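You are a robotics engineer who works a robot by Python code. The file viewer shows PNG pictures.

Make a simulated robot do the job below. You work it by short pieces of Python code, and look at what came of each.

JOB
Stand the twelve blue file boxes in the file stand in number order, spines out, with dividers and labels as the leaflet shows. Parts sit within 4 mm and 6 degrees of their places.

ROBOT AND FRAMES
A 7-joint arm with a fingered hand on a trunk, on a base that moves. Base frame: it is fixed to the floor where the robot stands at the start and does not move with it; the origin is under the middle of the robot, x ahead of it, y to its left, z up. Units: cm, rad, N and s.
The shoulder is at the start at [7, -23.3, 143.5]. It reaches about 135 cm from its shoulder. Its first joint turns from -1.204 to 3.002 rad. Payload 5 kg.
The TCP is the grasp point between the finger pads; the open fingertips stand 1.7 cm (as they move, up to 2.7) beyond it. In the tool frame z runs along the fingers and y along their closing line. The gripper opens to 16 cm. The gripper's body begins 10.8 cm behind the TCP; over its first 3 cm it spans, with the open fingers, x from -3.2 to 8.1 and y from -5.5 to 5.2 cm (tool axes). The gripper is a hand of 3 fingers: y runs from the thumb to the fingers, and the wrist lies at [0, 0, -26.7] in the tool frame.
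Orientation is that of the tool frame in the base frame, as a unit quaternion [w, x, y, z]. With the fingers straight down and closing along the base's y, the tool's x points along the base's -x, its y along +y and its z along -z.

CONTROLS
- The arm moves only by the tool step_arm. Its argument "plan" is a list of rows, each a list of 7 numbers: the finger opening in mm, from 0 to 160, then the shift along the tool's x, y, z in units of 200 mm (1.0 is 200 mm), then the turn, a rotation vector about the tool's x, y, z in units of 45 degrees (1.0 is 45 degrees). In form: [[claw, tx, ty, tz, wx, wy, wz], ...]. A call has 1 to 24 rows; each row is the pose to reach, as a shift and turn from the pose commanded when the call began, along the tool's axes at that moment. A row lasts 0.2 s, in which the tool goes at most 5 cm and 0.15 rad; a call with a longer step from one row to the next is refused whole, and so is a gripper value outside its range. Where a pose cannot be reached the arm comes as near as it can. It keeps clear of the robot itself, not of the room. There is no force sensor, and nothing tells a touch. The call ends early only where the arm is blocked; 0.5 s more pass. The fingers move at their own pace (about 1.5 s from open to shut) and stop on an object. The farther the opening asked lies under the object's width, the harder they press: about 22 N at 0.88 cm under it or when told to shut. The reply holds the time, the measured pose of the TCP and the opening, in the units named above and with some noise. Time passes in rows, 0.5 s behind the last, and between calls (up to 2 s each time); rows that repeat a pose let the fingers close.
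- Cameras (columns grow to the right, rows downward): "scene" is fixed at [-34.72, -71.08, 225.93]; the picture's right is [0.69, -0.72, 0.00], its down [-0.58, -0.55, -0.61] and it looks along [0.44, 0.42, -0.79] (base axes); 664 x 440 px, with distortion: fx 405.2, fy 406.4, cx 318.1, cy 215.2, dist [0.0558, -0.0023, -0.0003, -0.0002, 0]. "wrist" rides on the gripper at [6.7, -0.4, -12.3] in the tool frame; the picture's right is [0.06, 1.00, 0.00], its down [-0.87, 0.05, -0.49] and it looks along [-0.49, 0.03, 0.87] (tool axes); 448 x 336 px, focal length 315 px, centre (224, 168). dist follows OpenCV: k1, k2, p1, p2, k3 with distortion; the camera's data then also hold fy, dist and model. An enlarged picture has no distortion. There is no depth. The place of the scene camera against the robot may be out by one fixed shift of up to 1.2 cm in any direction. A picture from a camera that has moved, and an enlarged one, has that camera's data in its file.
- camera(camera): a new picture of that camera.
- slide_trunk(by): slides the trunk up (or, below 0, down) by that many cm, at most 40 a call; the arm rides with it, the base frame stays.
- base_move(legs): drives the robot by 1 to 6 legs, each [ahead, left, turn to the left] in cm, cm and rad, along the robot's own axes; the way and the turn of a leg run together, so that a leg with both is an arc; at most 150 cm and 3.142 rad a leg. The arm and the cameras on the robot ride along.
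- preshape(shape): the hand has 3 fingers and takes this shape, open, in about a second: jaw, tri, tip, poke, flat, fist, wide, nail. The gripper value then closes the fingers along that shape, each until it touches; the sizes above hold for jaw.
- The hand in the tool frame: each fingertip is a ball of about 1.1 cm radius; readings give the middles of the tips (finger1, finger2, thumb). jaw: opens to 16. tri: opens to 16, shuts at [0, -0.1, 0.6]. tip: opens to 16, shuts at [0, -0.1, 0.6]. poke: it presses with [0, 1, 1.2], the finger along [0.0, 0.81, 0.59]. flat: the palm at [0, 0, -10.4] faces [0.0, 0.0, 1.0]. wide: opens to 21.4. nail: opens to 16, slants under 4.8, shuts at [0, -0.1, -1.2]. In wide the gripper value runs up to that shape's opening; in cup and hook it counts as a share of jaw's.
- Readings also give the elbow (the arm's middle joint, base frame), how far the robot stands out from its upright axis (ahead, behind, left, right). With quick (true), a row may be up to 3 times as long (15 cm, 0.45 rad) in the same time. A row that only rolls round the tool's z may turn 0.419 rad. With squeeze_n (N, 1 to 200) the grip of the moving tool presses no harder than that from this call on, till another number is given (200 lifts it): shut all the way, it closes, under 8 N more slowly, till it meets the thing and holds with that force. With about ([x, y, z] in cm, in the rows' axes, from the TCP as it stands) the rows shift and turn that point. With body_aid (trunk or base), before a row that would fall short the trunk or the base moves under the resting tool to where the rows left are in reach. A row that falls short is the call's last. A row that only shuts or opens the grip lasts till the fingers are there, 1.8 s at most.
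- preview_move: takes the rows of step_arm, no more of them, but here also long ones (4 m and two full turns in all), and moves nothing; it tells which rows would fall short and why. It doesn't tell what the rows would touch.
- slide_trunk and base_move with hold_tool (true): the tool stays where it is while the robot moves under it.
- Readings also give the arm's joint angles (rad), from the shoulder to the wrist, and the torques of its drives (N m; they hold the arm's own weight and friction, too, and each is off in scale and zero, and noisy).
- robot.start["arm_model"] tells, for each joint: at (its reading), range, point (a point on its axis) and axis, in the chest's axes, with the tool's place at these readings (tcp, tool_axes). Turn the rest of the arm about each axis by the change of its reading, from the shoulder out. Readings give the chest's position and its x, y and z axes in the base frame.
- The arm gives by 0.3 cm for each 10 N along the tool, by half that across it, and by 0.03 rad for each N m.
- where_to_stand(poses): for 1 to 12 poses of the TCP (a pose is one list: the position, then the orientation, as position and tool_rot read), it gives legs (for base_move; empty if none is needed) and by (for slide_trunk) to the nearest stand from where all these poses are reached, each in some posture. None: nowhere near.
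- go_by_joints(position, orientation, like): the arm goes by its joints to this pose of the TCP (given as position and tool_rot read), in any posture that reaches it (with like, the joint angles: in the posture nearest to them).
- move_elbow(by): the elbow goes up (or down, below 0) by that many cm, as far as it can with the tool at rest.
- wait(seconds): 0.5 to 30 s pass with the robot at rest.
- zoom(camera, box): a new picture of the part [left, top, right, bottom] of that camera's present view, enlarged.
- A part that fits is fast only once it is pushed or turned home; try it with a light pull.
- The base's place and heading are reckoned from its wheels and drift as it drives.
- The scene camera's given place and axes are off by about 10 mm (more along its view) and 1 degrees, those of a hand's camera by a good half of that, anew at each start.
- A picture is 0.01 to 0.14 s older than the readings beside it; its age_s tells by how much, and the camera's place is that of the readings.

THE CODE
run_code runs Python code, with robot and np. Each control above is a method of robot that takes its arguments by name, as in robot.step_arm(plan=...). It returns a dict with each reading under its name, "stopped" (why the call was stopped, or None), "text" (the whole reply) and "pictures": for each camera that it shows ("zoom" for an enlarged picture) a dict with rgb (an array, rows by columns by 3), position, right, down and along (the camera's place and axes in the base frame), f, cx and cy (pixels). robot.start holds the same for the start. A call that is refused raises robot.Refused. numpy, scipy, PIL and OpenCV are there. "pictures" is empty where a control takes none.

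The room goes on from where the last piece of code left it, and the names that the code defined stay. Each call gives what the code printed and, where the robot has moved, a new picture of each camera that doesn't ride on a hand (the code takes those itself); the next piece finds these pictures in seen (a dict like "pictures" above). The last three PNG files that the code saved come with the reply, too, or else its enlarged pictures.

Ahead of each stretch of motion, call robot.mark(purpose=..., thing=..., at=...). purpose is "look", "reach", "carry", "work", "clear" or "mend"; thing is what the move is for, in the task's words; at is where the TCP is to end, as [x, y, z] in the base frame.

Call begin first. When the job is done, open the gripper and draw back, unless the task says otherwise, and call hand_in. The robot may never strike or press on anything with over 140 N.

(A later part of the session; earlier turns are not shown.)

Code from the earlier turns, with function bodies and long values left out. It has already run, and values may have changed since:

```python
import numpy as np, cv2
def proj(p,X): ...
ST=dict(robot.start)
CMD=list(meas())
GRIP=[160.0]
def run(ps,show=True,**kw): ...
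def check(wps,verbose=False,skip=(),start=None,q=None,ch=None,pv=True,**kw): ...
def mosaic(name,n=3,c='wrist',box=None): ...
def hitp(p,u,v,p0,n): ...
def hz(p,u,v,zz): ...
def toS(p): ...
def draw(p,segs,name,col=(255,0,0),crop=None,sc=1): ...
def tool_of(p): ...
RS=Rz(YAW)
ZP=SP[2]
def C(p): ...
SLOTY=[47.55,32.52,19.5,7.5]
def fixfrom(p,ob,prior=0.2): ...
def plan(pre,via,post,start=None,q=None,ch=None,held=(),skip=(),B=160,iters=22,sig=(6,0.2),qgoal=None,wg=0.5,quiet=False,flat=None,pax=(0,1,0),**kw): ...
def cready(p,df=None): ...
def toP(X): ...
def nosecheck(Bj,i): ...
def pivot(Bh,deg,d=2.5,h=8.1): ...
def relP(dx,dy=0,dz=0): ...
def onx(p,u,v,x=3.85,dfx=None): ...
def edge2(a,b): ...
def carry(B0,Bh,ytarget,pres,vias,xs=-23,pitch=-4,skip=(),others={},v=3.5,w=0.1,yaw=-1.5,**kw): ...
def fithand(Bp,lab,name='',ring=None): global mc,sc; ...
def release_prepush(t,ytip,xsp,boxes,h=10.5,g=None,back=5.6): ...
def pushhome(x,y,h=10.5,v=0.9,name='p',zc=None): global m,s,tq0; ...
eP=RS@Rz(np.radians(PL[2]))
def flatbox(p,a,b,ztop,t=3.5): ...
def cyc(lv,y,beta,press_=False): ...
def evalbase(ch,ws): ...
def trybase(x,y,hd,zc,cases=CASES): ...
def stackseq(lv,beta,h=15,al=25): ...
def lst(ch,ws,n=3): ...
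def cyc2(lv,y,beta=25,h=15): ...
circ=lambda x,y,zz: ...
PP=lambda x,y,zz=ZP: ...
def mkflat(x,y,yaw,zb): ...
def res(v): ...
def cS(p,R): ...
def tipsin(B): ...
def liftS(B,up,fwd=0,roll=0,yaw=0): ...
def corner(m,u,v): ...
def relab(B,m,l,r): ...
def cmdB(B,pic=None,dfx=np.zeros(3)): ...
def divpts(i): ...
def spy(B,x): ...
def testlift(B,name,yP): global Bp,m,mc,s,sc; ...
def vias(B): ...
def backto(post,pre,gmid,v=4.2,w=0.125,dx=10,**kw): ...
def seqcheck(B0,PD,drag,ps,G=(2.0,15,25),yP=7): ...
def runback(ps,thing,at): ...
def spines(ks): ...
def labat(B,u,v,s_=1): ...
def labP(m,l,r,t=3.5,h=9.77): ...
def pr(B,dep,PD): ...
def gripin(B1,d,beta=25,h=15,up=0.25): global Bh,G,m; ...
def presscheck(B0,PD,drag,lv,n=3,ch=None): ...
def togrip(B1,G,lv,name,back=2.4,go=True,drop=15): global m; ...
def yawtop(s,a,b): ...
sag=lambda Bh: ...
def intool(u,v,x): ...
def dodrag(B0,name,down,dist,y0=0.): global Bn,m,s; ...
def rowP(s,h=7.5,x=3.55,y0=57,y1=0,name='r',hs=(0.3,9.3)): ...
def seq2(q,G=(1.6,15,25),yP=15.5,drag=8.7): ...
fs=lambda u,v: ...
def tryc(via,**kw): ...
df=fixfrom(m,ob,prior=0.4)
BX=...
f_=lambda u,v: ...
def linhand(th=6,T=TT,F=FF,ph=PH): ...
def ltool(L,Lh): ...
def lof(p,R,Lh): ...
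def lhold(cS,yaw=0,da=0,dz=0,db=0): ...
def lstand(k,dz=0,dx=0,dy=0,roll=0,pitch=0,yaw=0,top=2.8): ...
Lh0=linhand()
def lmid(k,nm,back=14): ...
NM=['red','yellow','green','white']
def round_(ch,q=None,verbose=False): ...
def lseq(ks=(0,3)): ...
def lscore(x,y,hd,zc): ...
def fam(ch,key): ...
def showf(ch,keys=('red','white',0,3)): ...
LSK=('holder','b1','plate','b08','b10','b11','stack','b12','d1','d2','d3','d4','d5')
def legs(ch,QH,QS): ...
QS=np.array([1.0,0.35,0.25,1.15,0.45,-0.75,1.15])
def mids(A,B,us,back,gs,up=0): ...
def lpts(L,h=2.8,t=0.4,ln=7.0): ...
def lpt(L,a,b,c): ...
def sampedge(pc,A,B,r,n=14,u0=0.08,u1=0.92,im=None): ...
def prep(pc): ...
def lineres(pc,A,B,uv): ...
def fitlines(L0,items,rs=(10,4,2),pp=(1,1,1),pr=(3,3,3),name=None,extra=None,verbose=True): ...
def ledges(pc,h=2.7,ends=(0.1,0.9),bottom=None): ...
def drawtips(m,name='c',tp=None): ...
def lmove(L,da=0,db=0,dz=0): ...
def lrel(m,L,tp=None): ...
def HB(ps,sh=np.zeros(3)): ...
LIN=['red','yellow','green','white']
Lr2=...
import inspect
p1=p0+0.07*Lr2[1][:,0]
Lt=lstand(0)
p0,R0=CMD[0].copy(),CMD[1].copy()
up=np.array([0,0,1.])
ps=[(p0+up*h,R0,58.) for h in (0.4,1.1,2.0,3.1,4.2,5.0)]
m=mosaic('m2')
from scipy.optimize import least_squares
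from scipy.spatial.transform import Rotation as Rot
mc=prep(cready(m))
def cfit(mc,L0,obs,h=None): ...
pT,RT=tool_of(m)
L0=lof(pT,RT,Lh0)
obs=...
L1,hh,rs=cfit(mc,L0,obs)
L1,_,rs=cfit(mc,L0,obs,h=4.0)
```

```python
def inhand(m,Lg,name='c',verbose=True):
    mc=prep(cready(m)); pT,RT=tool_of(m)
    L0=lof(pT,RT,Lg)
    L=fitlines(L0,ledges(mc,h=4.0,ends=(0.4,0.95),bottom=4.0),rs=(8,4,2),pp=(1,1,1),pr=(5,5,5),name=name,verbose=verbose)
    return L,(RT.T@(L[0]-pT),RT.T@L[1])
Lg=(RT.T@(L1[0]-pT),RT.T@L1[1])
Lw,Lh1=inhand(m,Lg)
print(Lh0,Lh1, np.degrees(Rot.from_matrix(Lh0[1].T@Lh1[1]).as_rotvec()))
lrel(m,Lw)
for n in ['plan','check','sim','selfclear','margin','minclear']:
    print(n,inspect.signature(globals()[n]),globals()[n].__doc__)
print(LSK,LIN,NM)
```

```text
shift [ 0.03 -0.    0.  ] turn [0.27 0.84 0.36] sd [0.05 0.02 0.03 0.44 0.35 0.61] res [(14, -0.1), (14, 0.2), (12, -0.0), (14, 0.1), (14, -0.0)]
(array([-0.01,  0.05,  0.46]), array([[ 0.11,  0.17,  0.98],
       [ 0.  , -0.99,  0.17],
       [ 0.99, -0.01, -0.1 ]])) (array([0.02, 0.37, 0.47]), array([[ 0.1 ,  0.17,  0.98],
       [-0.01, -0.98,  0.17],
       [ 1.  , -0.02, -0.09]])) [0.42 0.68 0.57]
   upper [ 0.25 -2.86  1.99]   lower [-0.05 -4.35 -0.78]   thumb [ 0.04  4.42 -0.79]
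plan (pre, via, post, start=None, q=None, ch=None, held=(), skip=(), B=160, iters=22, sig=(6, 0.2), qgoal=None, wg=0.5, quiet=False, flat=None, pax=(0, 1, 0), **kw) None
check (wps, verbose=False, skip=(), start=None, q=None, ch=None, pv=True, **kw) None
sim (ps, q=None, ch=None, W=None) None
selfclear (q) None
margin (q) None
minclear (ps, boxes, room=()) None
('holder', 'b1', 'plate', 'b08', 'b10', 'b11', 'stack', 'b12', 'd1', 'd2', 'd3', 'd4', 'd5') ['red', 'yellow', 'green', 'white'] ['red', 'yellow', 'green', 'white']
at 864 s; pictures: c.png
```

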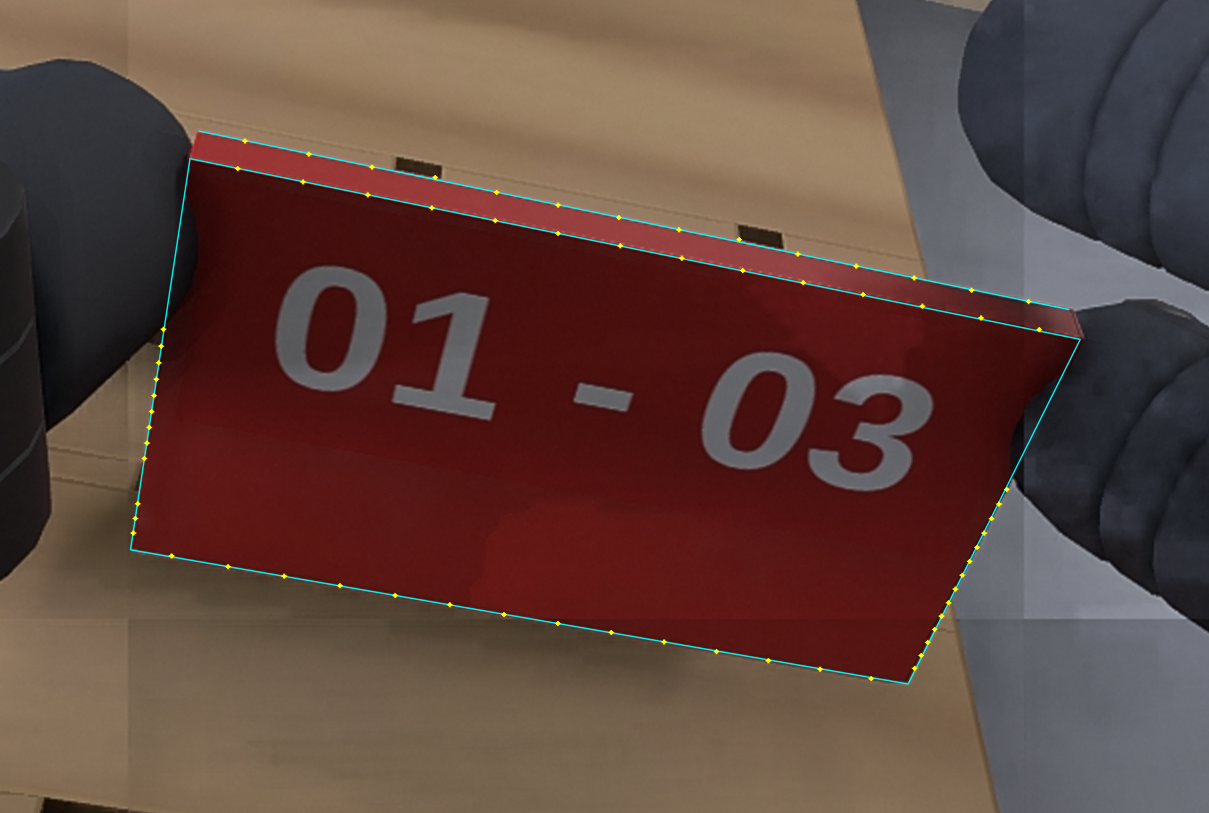

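```python
if 'red' in LIN: LIN.remove('red')
print(df, RS.T@df if 'RS' in globals() else None)
G=58.
def cmdL(L,Lh,dfx,g=G):
    tp,tR=ltool(L,Lh); return (tp-dfx,tR,g)
df=RS@np.array([-0.3,-0.45,0.2])
A=(CMD[0].copy(),CMD[1].copy(),G)
pre=[(A[0]+np.array([0,0,2.5])-3.0*Lw[1][:,0],A[1],G)]
post=[cmdL(lstand(0,dz=5.0,dx=-6),Lh1,df),cmdL(lstand(0,dz=3.2,dx=-1.2),Lh1,df)]
via=mids(pre[-1],post[0],(0.3,0.68),14,(G,G),up=0)
for v in pre+via+post: print(toS(v[0]))
wps=plan(pre,via,post,skip=LSK,qgoal=QS,wg=0.4,cl=6,sc=10,sig=(3,0.25),iters=22,mg=0.3)
ps=check(wps,skip=LSK,v=4.2,blend=2.5)
for v in wps: print(toS(v[0]))
```

```text
[-0.41 -0.33  0.23] [-0.38 -0.36  0.23]
[-31.6  -61.63  68.36]
[-34.47 -28.54  77.72]
[-24.26  13.37  89.56]
[-3.42 48.66 99.54]
[ 1.38 48.53 97.74]
cost 2.7 margin 0.50 self 10.9 clr 5.8 err 0.0 qend [ 1.32  0.2   0.03  0.75  0.74 -0.49  1.08]
  via [-23. -31.  84.] az -34 dn -17 y_z 0.25
  via [-13.   5.  97.] az 7 dn 5 y_z 0.37
Traceback (most recent call last):
  File "code496", line 13, in <module>
    ps=check(wps,skip=LSK,v=4.2,blend=2.5)
  File "code24", line 3, in check
    ps=path(wps,start=start,**kw);ch=ch or chnow();S_=sim(ps,q,ch)
  File "code14", line 13, in path
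    Ps.append(np.array(wp[0],float));Rs.append(wp[1] if wp[1] is not None else Rs[-1]);Gs.append(wp[2] if len(wp)>2 else Gs[-1])
              ~~~~~~~~^^^^^^^^^^^^^
ValueError: setting an array element with a sequence. The requested array has an inhomogeneous shape after 1 dimensions. The detected shape was (3,) + inhomogeneous part.
at 864 s; pictures: none, as the robot has not moved
```

```python
print(type(wps),len(wps),[type(a) for a in wps])
W=wps[0]
ps=check(W,skip=LSK,v=4.2,blend=2.5)
print(len(ps))
for v in W: print(toS(v[0]),v[2])
```

```text
<class 'tuple'> 3 [<class 'list'>, <class 'numpy.ndarray'>, <class 'numpy.float64'>]
rows 33 min self 10.8 margin 0.57 err 0.000 clr 6 green 5 qend [ 1.33  0.18  0.07  0.75  0.74 -0.47  1.04]
every row is in reach
3
[-31.6  -61.63  68.36] 58.0
[-23.23 -30.66  84.3 ] 58.0
[-13.06   5.46  96.64] 58.0
[-3.42 48.66 99.54] 58.0
[ 1.38 48.53 97.74] 58.0
at 864 s; pictures: scene
```

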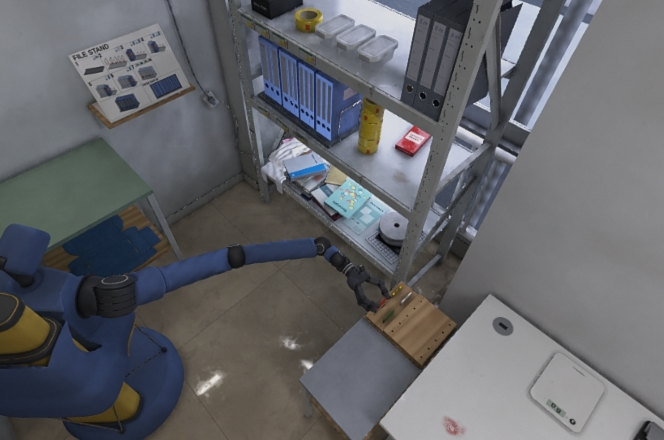

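```python
r=run(ps)
print(ST['opening'],ST['fingertips'])
m=mosaic('m3')
```

```text
Traceback (most recent call last):
  File "code498", line 1, in <module>
    r=run(ps)
  File "code14", line 38, in run
    c=ps[i:i+m];r=robot.step_arm(plan=rows(c),**kw);upd(r,False);GRIP[0]=c[-1][2]
                                      ~~~~^^^
  File "code14", line 34, in rows
    return [[float(g)]+[float(x) for x in R0.T@(p-p0)/20]+[float(x) for x in Rot.from_matrix(R0.T@R).as_rotvec()/(np.pi/4)] for p,R,g in ps]
                                                                                                                                ^^^^^
ValueError: too many values to unpack (expected 3)
at 864 s; pictures: none, as the robot has not moved
```

```python
print([type(a) for a in ps],len(ps[0]))
PS=ps[0]
assert len(PS)==33 and len(PS[0])==3
r=run(PS)
print(ST['opening'],ST['fingertips'])
m=mosaic('m3')
```

```text
[<class 'list'>, <class 'numpy.ndarray'>, <class 'bool'>] 33
t 871.8 pos [84.71 71.24 97.42] err [-0.    0.23 -0.32] [-0.2   0.08  0.33] open 6.04 elbow [15.69, 59.21, 79.21] q [ 1.32  0.17  0.09  0.78  0.75 -0.47  1.  ]
6.04 [[1.53, 3.53, 0.53], [-1.52, 4.52, 0.71], [0.03, -4.12, 0.5]]
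at 872 s; pictures: scene, m3.png
```

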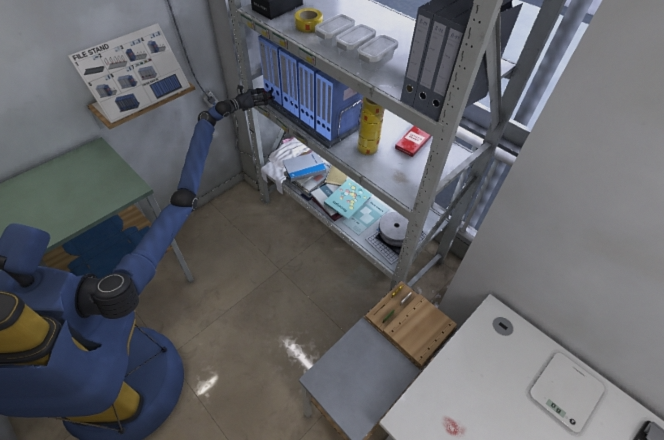

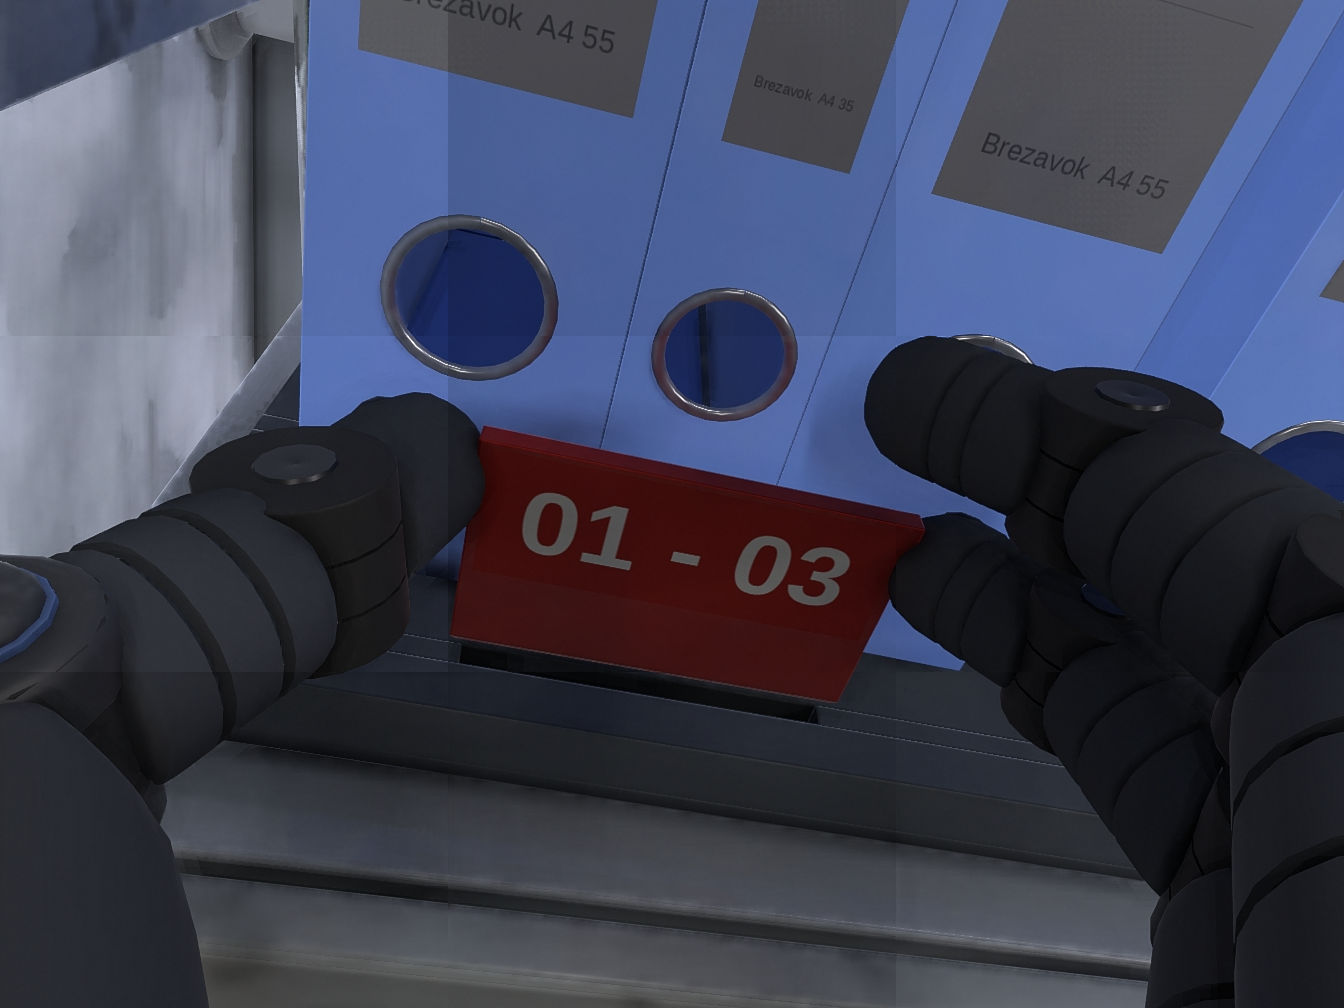

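```python
from PIL import Image
import cv2
def enh(m,box,name,sc=2,gain=None):
    im=m['rgb'][box[1]:box[3],box[0]:box[2]].astype(float)
    im=(np.clip(im/ (gain or np.percentile(im,97)),0,1)**0.7*255).astype(np.uint8)
    Image.fromarray(cv2.resize(im,None,fx=sc,fy=sc,interpolation=cv2.INTER_CUBIC)).save(name+'.png')
enh(m,(380,560,1000,860),'e1',sc=2.4,gain=90)
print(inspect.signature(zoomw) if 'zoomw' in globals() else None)
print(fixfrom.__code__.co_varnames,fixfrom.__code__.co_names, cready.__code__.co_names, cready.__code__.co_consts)
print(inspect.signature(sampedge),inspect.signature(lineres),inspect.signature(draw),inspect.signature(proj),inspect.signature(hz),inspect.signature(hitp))
print({k:v for k,v in BX.items()})
```

```text
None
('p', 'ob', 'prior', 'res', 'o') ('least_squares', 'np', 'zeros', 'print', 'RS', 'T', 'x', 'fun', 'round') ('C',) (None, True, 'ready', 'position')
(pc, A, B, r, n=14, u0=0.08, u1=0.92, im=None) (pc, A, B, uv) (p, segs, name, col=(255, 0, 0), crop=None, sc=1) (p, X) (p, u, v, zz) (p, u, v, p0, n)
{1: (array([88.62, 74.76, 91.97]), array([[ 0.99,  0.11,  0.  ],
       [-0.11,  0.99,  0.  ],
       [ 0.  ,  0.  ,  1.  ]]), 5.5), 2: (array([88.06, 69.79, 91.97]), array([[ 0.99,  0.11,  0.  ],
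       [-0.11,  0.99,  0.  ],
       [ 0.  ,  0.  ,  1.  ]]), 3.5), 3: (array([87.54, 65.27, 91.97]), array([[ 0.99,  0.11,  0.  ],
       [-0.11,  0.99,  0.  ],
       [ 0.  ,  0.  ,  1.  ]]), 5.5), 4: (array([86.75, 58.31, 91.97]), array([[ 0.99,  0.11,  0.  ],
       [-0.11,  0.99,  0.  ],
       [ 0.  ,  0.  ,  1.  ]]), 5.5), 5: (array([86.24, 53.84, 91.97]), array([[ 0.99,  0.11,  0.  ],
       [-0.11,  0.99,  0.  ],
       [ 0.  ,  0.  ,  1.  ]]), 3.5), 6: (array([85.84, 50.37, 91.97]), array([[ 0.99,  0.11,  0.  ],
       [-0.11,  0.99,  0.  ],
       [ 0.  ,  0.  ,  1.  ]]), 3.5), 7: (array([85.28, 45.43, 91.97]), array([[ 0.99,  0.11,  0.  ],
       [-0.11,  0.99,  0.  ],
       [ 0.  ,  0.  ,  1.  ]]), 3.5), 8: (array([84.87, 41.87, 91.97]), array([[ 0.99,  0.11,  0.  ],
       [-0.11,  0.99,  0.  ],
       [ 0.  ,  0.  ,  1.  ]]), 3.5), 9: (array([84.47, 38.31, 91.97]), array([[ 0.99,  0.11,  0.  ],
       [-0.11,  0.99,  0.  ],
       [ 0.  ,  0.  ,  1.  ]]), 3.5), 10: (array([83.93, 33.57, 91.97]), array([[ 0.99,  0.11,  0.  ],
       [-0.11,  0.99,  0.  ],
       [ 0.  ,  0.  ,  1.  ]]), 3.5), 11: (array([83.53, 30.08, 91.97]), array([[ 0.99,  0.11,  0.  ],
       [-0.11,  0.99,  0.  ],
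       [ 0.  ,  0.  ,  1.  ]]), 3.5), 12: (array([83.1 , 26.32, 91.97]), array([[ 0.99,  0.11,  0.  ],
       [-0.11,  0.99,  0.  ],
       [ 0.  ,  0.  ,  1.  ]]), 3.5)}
at 872 s; pictures: e1.png
```

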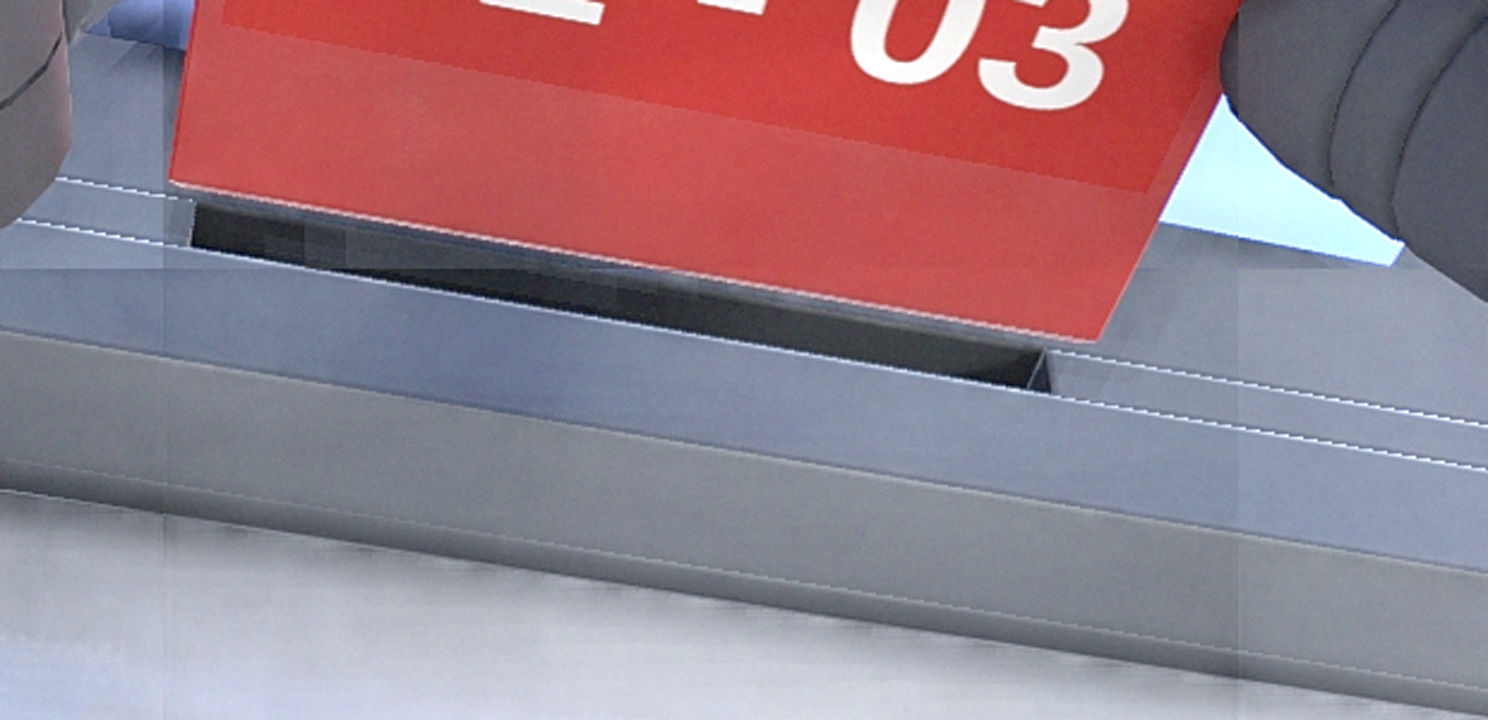

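```python
mc=prep(cready(m,df))
def E(u,v,box=(380,560),sc=2.4): return (box[0]+(u+0.5)/sc-0.5,box[1]+(v+0.5)/sc-0.5)
pts={'bl':E(196,201),'fl':E(191,246),'br':E(1047,350),'fr':E(1053,396),'e0':E(0,332),'e1':E(1488,572),'sb0':E(57,179),'sb1':E(1487,424),'sf0':E(17,219),'sf1':E(1487,469),'boxb':E(1392,266),'boxb2':E(1165,222),'boxb1':E(100,35)}
for k,(u,v) in pts.items(): print(k,toP(hz(mc,u,v,ZP)).round(2))
for k,(u,v) in {'b1L':(305,200),'b1L2':(301,400),'b12':(680,120),'b12b':(612,400),'b23':(900,140),'b23b':(790,450),'b3R':(1190,270),'b3R2':(1255,150)}.items():
    print(k,toP(hitp(mc,u,v,PP(3.55,0,ZP),eP[:,0])).round(2))
print([ (k,toP(BX[k][0]).round(2)) for k in (1,2,3)])
Lw,Lh2=inhand(m,Lh1,name=None)
print(Lh2[0],np.degrees(Rot.from_matrix(Lh1[1].T@Lh2[1]).as_rotvec()))
print('label',toP(Lw[0]+df),np.degrees(Rot.from_matrix(eP.T@Lw[1]).as_rotvec()))
for b in (3.5,-3.5): print(toP(lpt(Lw,0,b,-4)+df))
```

```text
bl [ 1.71 51.42 91.97]
fl [ 1.2  51.37 91.97]
br [ 1.75 44.06 91.97]
fr [ 1.22 44.08 91.97]
e0 [ 0.   52.58 91.97]
e1 [ 0.11 40.4  91.97]
sb0 [ 1.67 52.53 91.97]
sb1 [ 1.81 39.87 91.97]
sf0 [ 1.16 52.73 91.97]
sf1 [ 1.26 40.05 91.97]
boxb [ 3.68 40.28 91.97]
boxb2 [ 3.69 42.6  91.97]
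boxb1 [ 3.49 52.56 91.97]
b1L [ 3.55 55.21 99.35]
b1L2 [ 3.55 55.15 95.55]
b12 [  3.55  49.64 102.06]
b12b [ 3.55 49.59 96.98]
b23 [  3.55  46.21 102.64]
b23b [ 3.55 46.04 96.76]
b3R [  3.55  40.58 101.89]
b3R2 [  3.55  40.68 103.91]
[(1, array([ 3.58, 52.55, 91.97])), (2, array([ 3.58, 47.55, 91.97])), (3, array([ 3.58, 43.  , 91.97]))]
shift [ 0.03 -0.02  0.03] turn [0.46 0.58 1.03] sd [0.05 0.02 0.03 0.42 0.4  0.6 ] res [(13, -0.9), (14, 0.4), (14, 0.1), (14, 0.0), (14, -0.0)]
[0.05 0.4  0.5 ] [0.46 0.58 1.03]
label [ 0.32 47.84 97.68] [0.16 0.61 1.23]
[ 0.2  51.35 93.69]
[ 0.35 44.35 93.67]
at 872 s; pictures: none, as the robot has not moved
```

```python
from scipy.ndimage import map_coordinates, gaussian_filter1d
def topview(mc,k,zz=ZP,x0=-0.5,x1=4.0,hw=6.5,res=100):
    xs=np.arange(x1,x0,-1/res); ys=np.arange(SLOTY[k]+hw,SLOTY[k]-hw,-1/res)
    o=np.array(PP(0,0,zz)); X=o+xs[:,None,None]*eP[:,0]+ys[None,:,None]*eP[:,1]
    d=X-mc['position']; w=d@mc['along']
    u=mc['cx']+mc['f']*(d@mc['right'])/w; v=mc['cy']+mc['f']*(d@mc['down'])/w
    q=np.array(proj(mc,X[50,60])).ravel(); du,dv=q[0]-u[50,60],q[1]-v[50,60]
    im=np.stack([map_coordinates(mc['rgb'][...,c].astype(float),[v+dv,u+du],order=1) for c in range(3)],-1)
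    return im,xs,ys
def slotfit(m,dfx,k,L=None,name='t',gain=None,g=None):
    mc=cready(m,dfx); im,xs,ys=topview(mc,k); gr=im.mean(-1); yc=SLOTY[k]
    rid=-gaussian_filter1d(gr,2.0,axis=0,order=2)
    out={}
    for nm,(ya,yb) in {'L':(yc+4.1,yc+4.9),'R':(yc-6.2,yc-4.2)}.items():
        pr=rid[:,(ys>ya)&(ys<yb)].mean(1); best=None
        for i in np.where((xs>1.2)&(xs<2.4))[0]:
            for w in range(44,62):
                sc=abs(pr[i]+pr[i+w])
                if best is None or sc>best[0]: best=(sc,i,w)
        _,i,w=best; out[nm]=((ya+yb)/2,xs[i+w],xs[i])
    xf=lambda y: np.interp(y,[out['R'][0],out['L'][0]],[out['R'][1],out['L'][1]])
    ends=[]
    for sgn in (1,-1):
        ye=yc+sgn*3.6; band=(xs>xf(ye)+0.06)&(xs<xf(ye)+0.2)
        pr=np.log(gr[band].mean(0)+2); d=-sgn*gaussian_filter1d(pr,1.5,order=1)
        ii=np.where(abs(ys-ye)<0.7)[0]; ends.append(ys[ii[np.argmax(d[ii])]])
    xl,xr=(out['L'][1]+out['L'][2])/2,(out['R'][1]+out['R'][2])/2
    yaw=-np.degrees(np.arctan2(xl-xr,out['L'][0]-out['R'][0])); ym=np.mean(ends)
    xm=np.interp(ym,[out['R'][0],out['L'][0]],[xr,xl])
    print('slot L',np.round(out['L'],2),'R',np.round(out['R'],2),'ends',np.round(ends,2),'len %.2f  centre %.3f %.3f yaw %.2f'%(ends[0]-ends[1],xm,ym,yaw))
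    o=(np.clip(im/(gain or np.percentile(im[xs<1.2],95)*1.3),0,1)**0.7*255).astype(np.uint8).copy()
    px=lambda x,y:(int(round((ys[0]-y)*100)),int(round((xs[0]-x)*100)))
    for nm in out:
        for x in out[nm][1:]: cv2.circle(o,px(x,out[nm][0]),3,(0,255,0),-1)
    for y in ends: cv2.circle(o,px(xf(y)+0.13,y),3,(255,255,0),-1)
    if L is not None:
        c=[toP(lpt(L,a,b,-4)+dfx) for a,b in ((-.2,3.5),(.2,3.5),(.2,-3.5),(-.2,-3.5))]
        cv2.polylines(o,[np.array([px(q[0],q[1]) for q in c],np.int32)],True,(0,255,255),1)
        print('label foot: L',((c[0]+c[1])/2-[0,0,ZP]).round(3),'R',((c[2]+c[3])/2-[0,0,ZP]).round(3),'rpy',np.degrees(Rot.from_matrix(eP.T@L[1]).as_rotvec()).round(2))
    Image.fromarray(o).save(name+'.png')
    return xm,ym,yaw
def inhand(m,Lg,name=None,verbose=True,pr=(0.3,0.5,0.3),pp=(0.1,0.1,0.1),h=4.0,bottom=4.0,e0=0.4):
    mc=prep(cready(m)); pT,RT=tool_of(m)
    L0=lof(pT,RT,Lg)
    L=fitlines(L0,ledges(mc,h=h,ends=(e0,0.95),bottom=bottom),rs=(5,3,2),pp=pp,pr=pr,name=name,verbose=verbose)
    return L,(RT.T@(L[0]-pT),RT.T@L[1])
Lw,Lh2=inhand(m,Lh1,name='c')
print(Lh2[0],np.degrees(Rot.from_matrix(Lh1[1].T@Lh2[1]).as_rotvec()))
sl=slotfit(m,df,0,Lw)
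```

```text
shift [0.05 0.   0.01] turn [0.03 0.13 0.08] sd [0.03 0.01 0.02 0.19 0.31 0.26] res [(8, -1.3), (14, 0.0), (14, -0.1), (14, 0.2), (8, 0.2)]
[0.04 0.37 0.52] [0.03 0.13 0.08]
slot L [52.05  1.1   1.62] R [42.35  1.16  1.68] ends [51.17 43.98] len 7.19  centre 1.388 47.575 yaw 0.35
label foot: L [ 0.3  51.35  1.67] R [ 0.34 44.35  1.7 ] rpy [-0.27  0.17  0.29]
at 872 s; pictures: c.png, t.png
```

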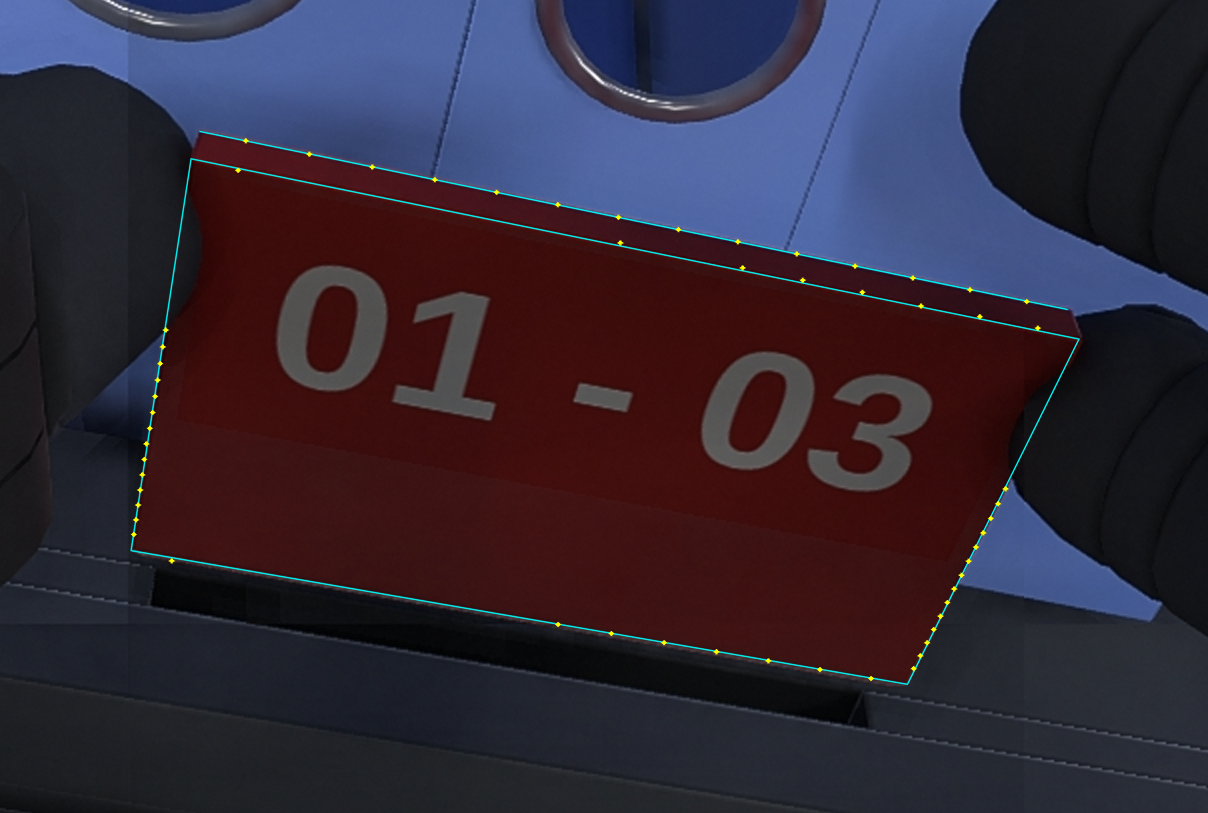

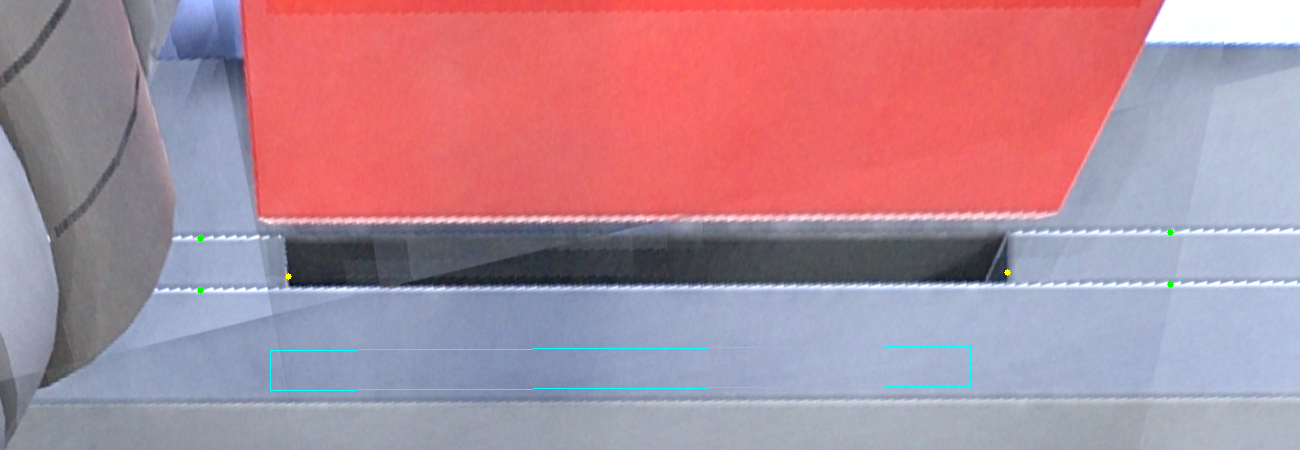

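```python
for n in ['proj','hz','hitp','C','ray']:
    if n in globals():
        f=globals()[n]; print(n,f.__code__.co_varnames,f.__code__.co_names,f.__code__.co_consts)
mc=cready(m,df)
X=hz(mc,461.4,643.5,ZP); print(toP(X),proj(mc,X))
d=X-mc['position']; print(mc['cx']+mc['f']*(d@mc['right'])/(d@mc['along']),mc['cy']+mc['f']*(d@mc['down'])/(d@mc['along']))
print(m['f'],mc['f'],m['cx'],mc['cx'],m['position'],mc['position'])
```

```text
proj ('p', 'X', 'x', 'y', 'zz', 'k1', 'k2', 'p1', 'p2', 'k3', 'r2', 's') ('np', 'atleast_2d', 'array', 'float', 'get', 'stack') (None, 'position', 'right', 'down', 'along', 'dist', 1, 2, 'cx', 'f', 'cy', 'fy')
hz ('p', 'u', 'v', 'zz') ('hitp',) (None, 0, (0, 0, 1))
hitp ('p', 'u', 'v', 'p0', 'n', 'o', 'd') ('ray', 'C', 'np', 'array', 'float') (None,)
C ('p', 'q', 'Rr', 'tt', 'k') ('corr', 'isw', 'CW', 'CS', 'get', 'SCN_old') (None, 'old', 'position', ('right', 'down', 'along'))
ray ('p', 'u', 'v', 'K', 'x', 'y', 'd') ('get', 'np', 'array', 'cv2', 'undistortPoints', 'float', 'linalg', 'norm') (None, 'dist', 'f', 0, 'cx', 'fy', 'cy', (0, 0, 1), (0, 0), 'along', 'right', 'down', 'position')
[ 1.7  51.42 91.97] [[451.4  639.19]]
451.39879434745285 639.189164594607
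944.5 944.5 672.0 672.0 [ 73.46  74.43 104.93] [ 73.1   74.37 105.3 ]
at 872 s; pictures: none, as the robot has not moved
```

```python
def slotL(sl,hfoot,dx=0,dy=0,roll=0):
    R=eP@Rot.from_euler('z',sl[2],degrees=True).as_matrix()@Rot.from_euler('x',roll,degrees=True).as_matrix()
    return (np.array(PP(sl[0]+dx,sl[1]+dy,ZP+hfoot))+R[:,2]*4.0,R)
def cmd_for(Lt,Lw,dfx,rot=1.0):
    # rigid move that takes the measured label to Lt, applied to the command
    dR=Rot.from_rotvec(rot*Rot.from_matrix(Lt[1]@Lw[1].T).as_rotvec()).as_matrix()
    fw=lpt(Lw,0,0,-4); ft=lpt(Lt,0,0,-4)-dfx
    return (ft+dR@(CMD[0]-fw),dR@CMD[1],GRIP[0])
T1=cmd_for(slotL(sl,0.45),Lw,df)
print(eP.T@(T1[0]-CMD[0]))
p0=CMD[0].copy()
ps=[(p0+(T1[0]-p0)*u+np.array([0,0,w]),T1[1],G) for u,w in ((0.35,0.15),(0.75,0.15),(1,0))]
r=run(ps)
m=mosaic('m4')
Lw,Lh3=inhand(m,Lh2)
sl=slotfit(m,df,0,Lw)
```

```text
[ 1.05 -0.29 -1.24]
t 872.9 pos [85.86 70.63 96.37] err [ 0.13  0.03 -0.13] [-0.06 -0.17  0.19] open 6.04 elbow [15.97, 58.54, 79.14] q [ 1.32  0.18  0.1   0.75  0.73 -0.45  1.03]
shift [ 0.01  0.   -0.01] turn [0.01 0.48 0.14] sd [0.03 0.01 0.02 0.2  0.34 0.25] res [(9, -1.2), (14, -0.0), (14, -0.2), (14, 0.4), (14, 0.8)]
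slot L [52.05  1.19  1.7 ] R [42.35  1.23  1.75] ends [51.1  43.92] len 7.18  centre 1.466 47.510 yaw 0.27
label foot: L [ 1.53 50.83  0.59] R [ 1.58 43.83  0.57] rpy [0.18 0.36 0.42]
at 873 s; pictures: scene, m4.png, t.png
```

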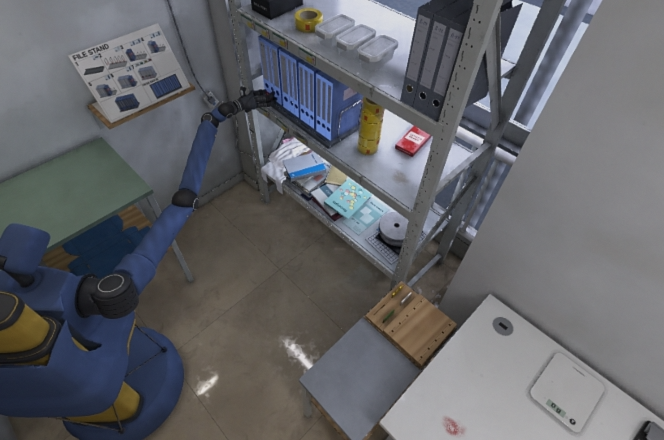

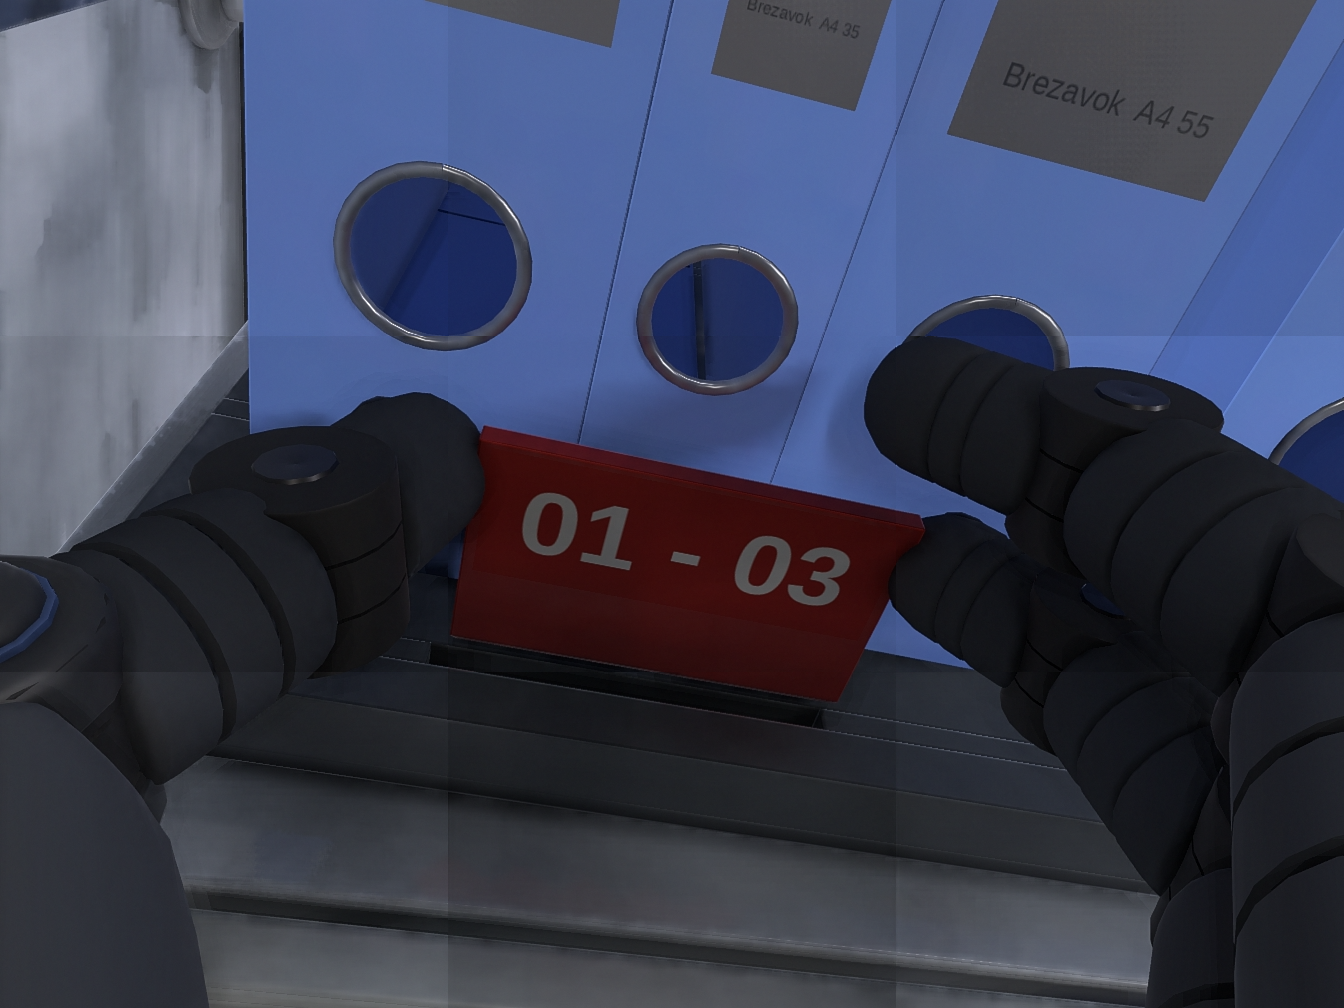

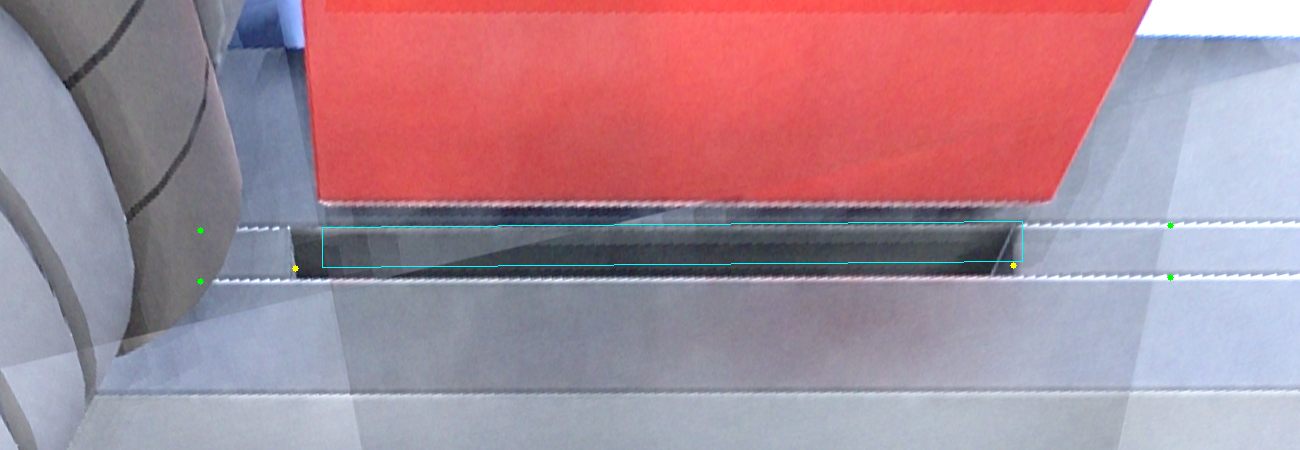

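```python
T1=cmd_for(slotL(sl,0.12),Lw,df,rot=0)
print(eP.T@(T1[0]-CMD[0]))
p0=CMD[0].copy()
ps=[(p0+(T1[0]-p0)*u+np.array([0,0,w]),T1[1],G) for u,w in ((0.8,0.2),(1,0))]
r=run(ps)
m=mosaic('m5')
Lw,Lh4=inhand(m,Lh2)
sl=slotfit(m,df,0,Lw)
```

```text
[-0.09  0.18 -0.46]
t 873.7 pos [85.78 70.83 96.02] err [ 0.13  0.04 -0.02] [-0.14 -0.15  0.28] open 6.04 elbow [15.8, 58.43, 78.86] q [ 1.32  0.18  0.1   0.75  0.73 -0.44  1.03]
shift [ 0.05 -0.02  0.03] turn [-0.13 -0.17  0.08] sd [0.03 0.01 0.02 0.19 0.26 0.24] res [(14, -0.5), (14, 0.5), (13, -0.0), (14, -0.1), (14, -0.1)]
slot L [52.05  1.2   1.73] R [42.35  1.28  1.81] ends [51.16 44.14] len 7.02  centre 1.501 47.650 yaw 0.47
label foot: L [ 1.45 51.06  0.29] R [ 1.49 44.06  0.31] rpy [-0.14 -0.34  0.4 ]
at 874 s; pictures: scene, m5.png, t.png
```

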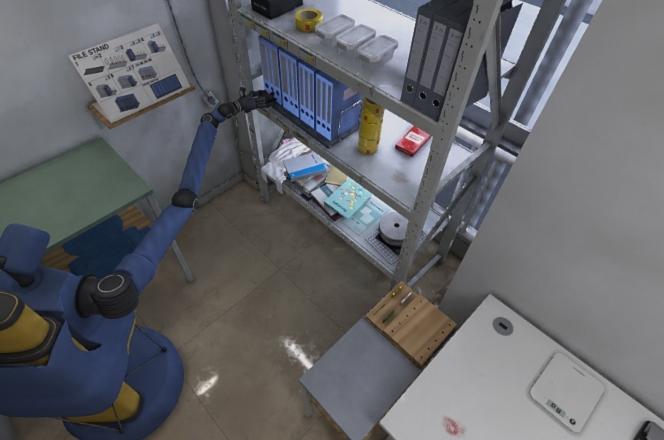

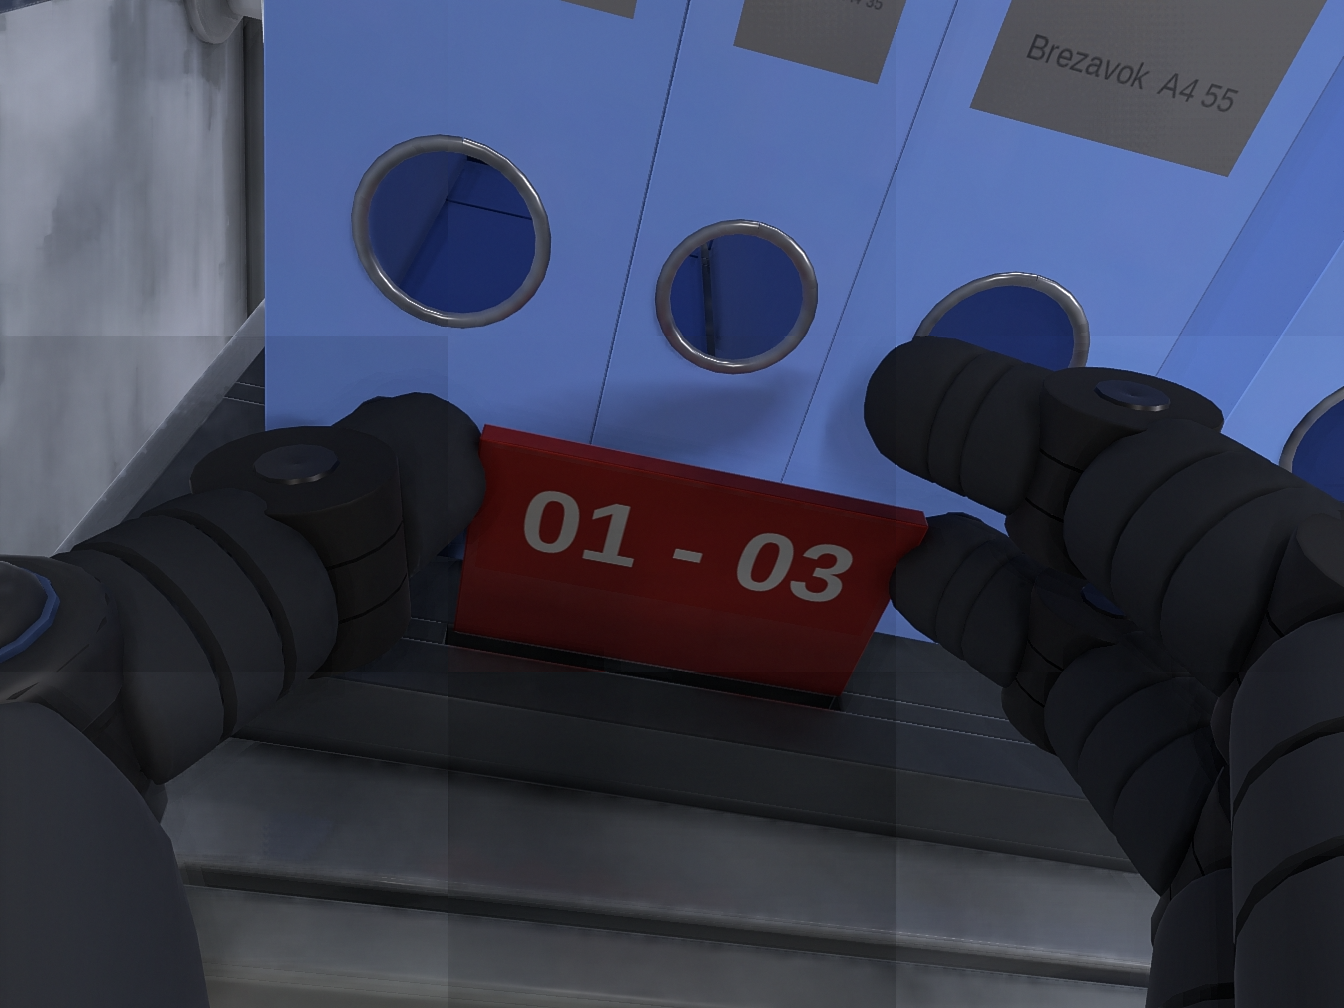

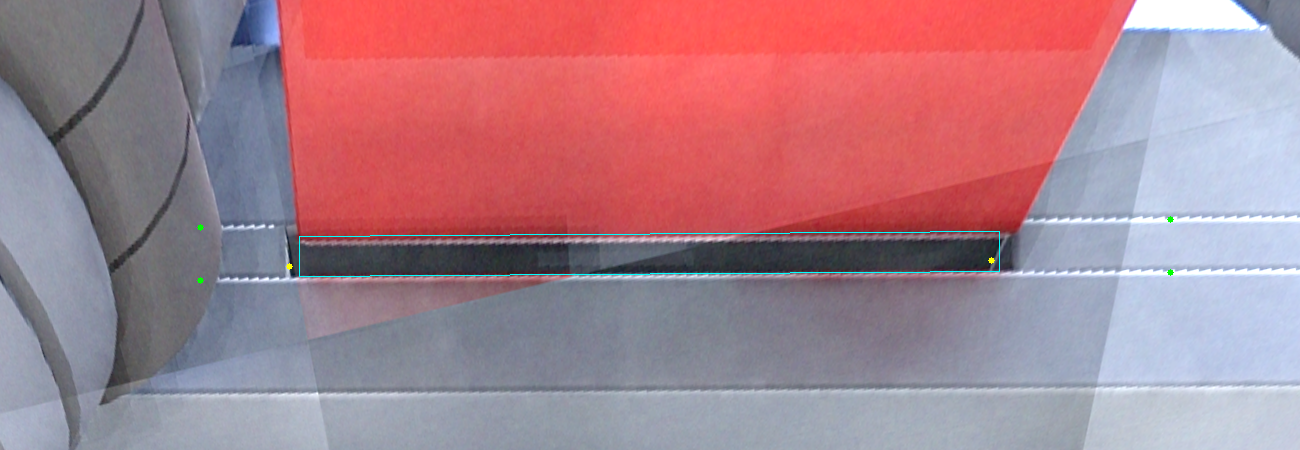

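```python
def stepP(ds,g=None,**kw):
    p0,R0=CMD[0].copy(),CMD[1].copy()
    return run([(p0+eP@np.array(d,float),R0,GRIP[0] if g is None else g) for d in ds],**kw)
r=stepP([(-0.1,0.02,0.12),(-0.28,0.07,0.10)])
m=mosaic('m6')
Lw,Lh4=inhand(m,Lh2)
sl=slotfit(m,df,0,Lw)
```

```text
t 874.4 pos [85.64 70.94 95.93] err [ 0.26  0.05 -0.21] [-0.23 -0.16  0.2 ] open 6.04 elbow [15.5, 58.53, 78.34] q [ 1.31  0.18  0.1   0.76  0.73 -0.45  1.03]
shift [ 0.07 -0.02 -0.07] turn [-0.1  -0.58  0.03] sd [0.04 0.01 0.02 0.19 0.27 0.24] res [(14, 0.4), (14, -0.3), (13, -0.2), (6, 0.3), (14, -0.1)]
slot L [52.05  1.31  1.84] R [42.35  1.33  1.86] ends [51.1  44.07] len 7.03  centre 1.584 47.585 yaw 0.12
label foot: L [ 1.31 51.    0.21] R [ 1.35 44.    0.2 ] rpy [ 0.12 -0.72  0.33]
at 874 s; pictures: scene, m6.png, t.png
```

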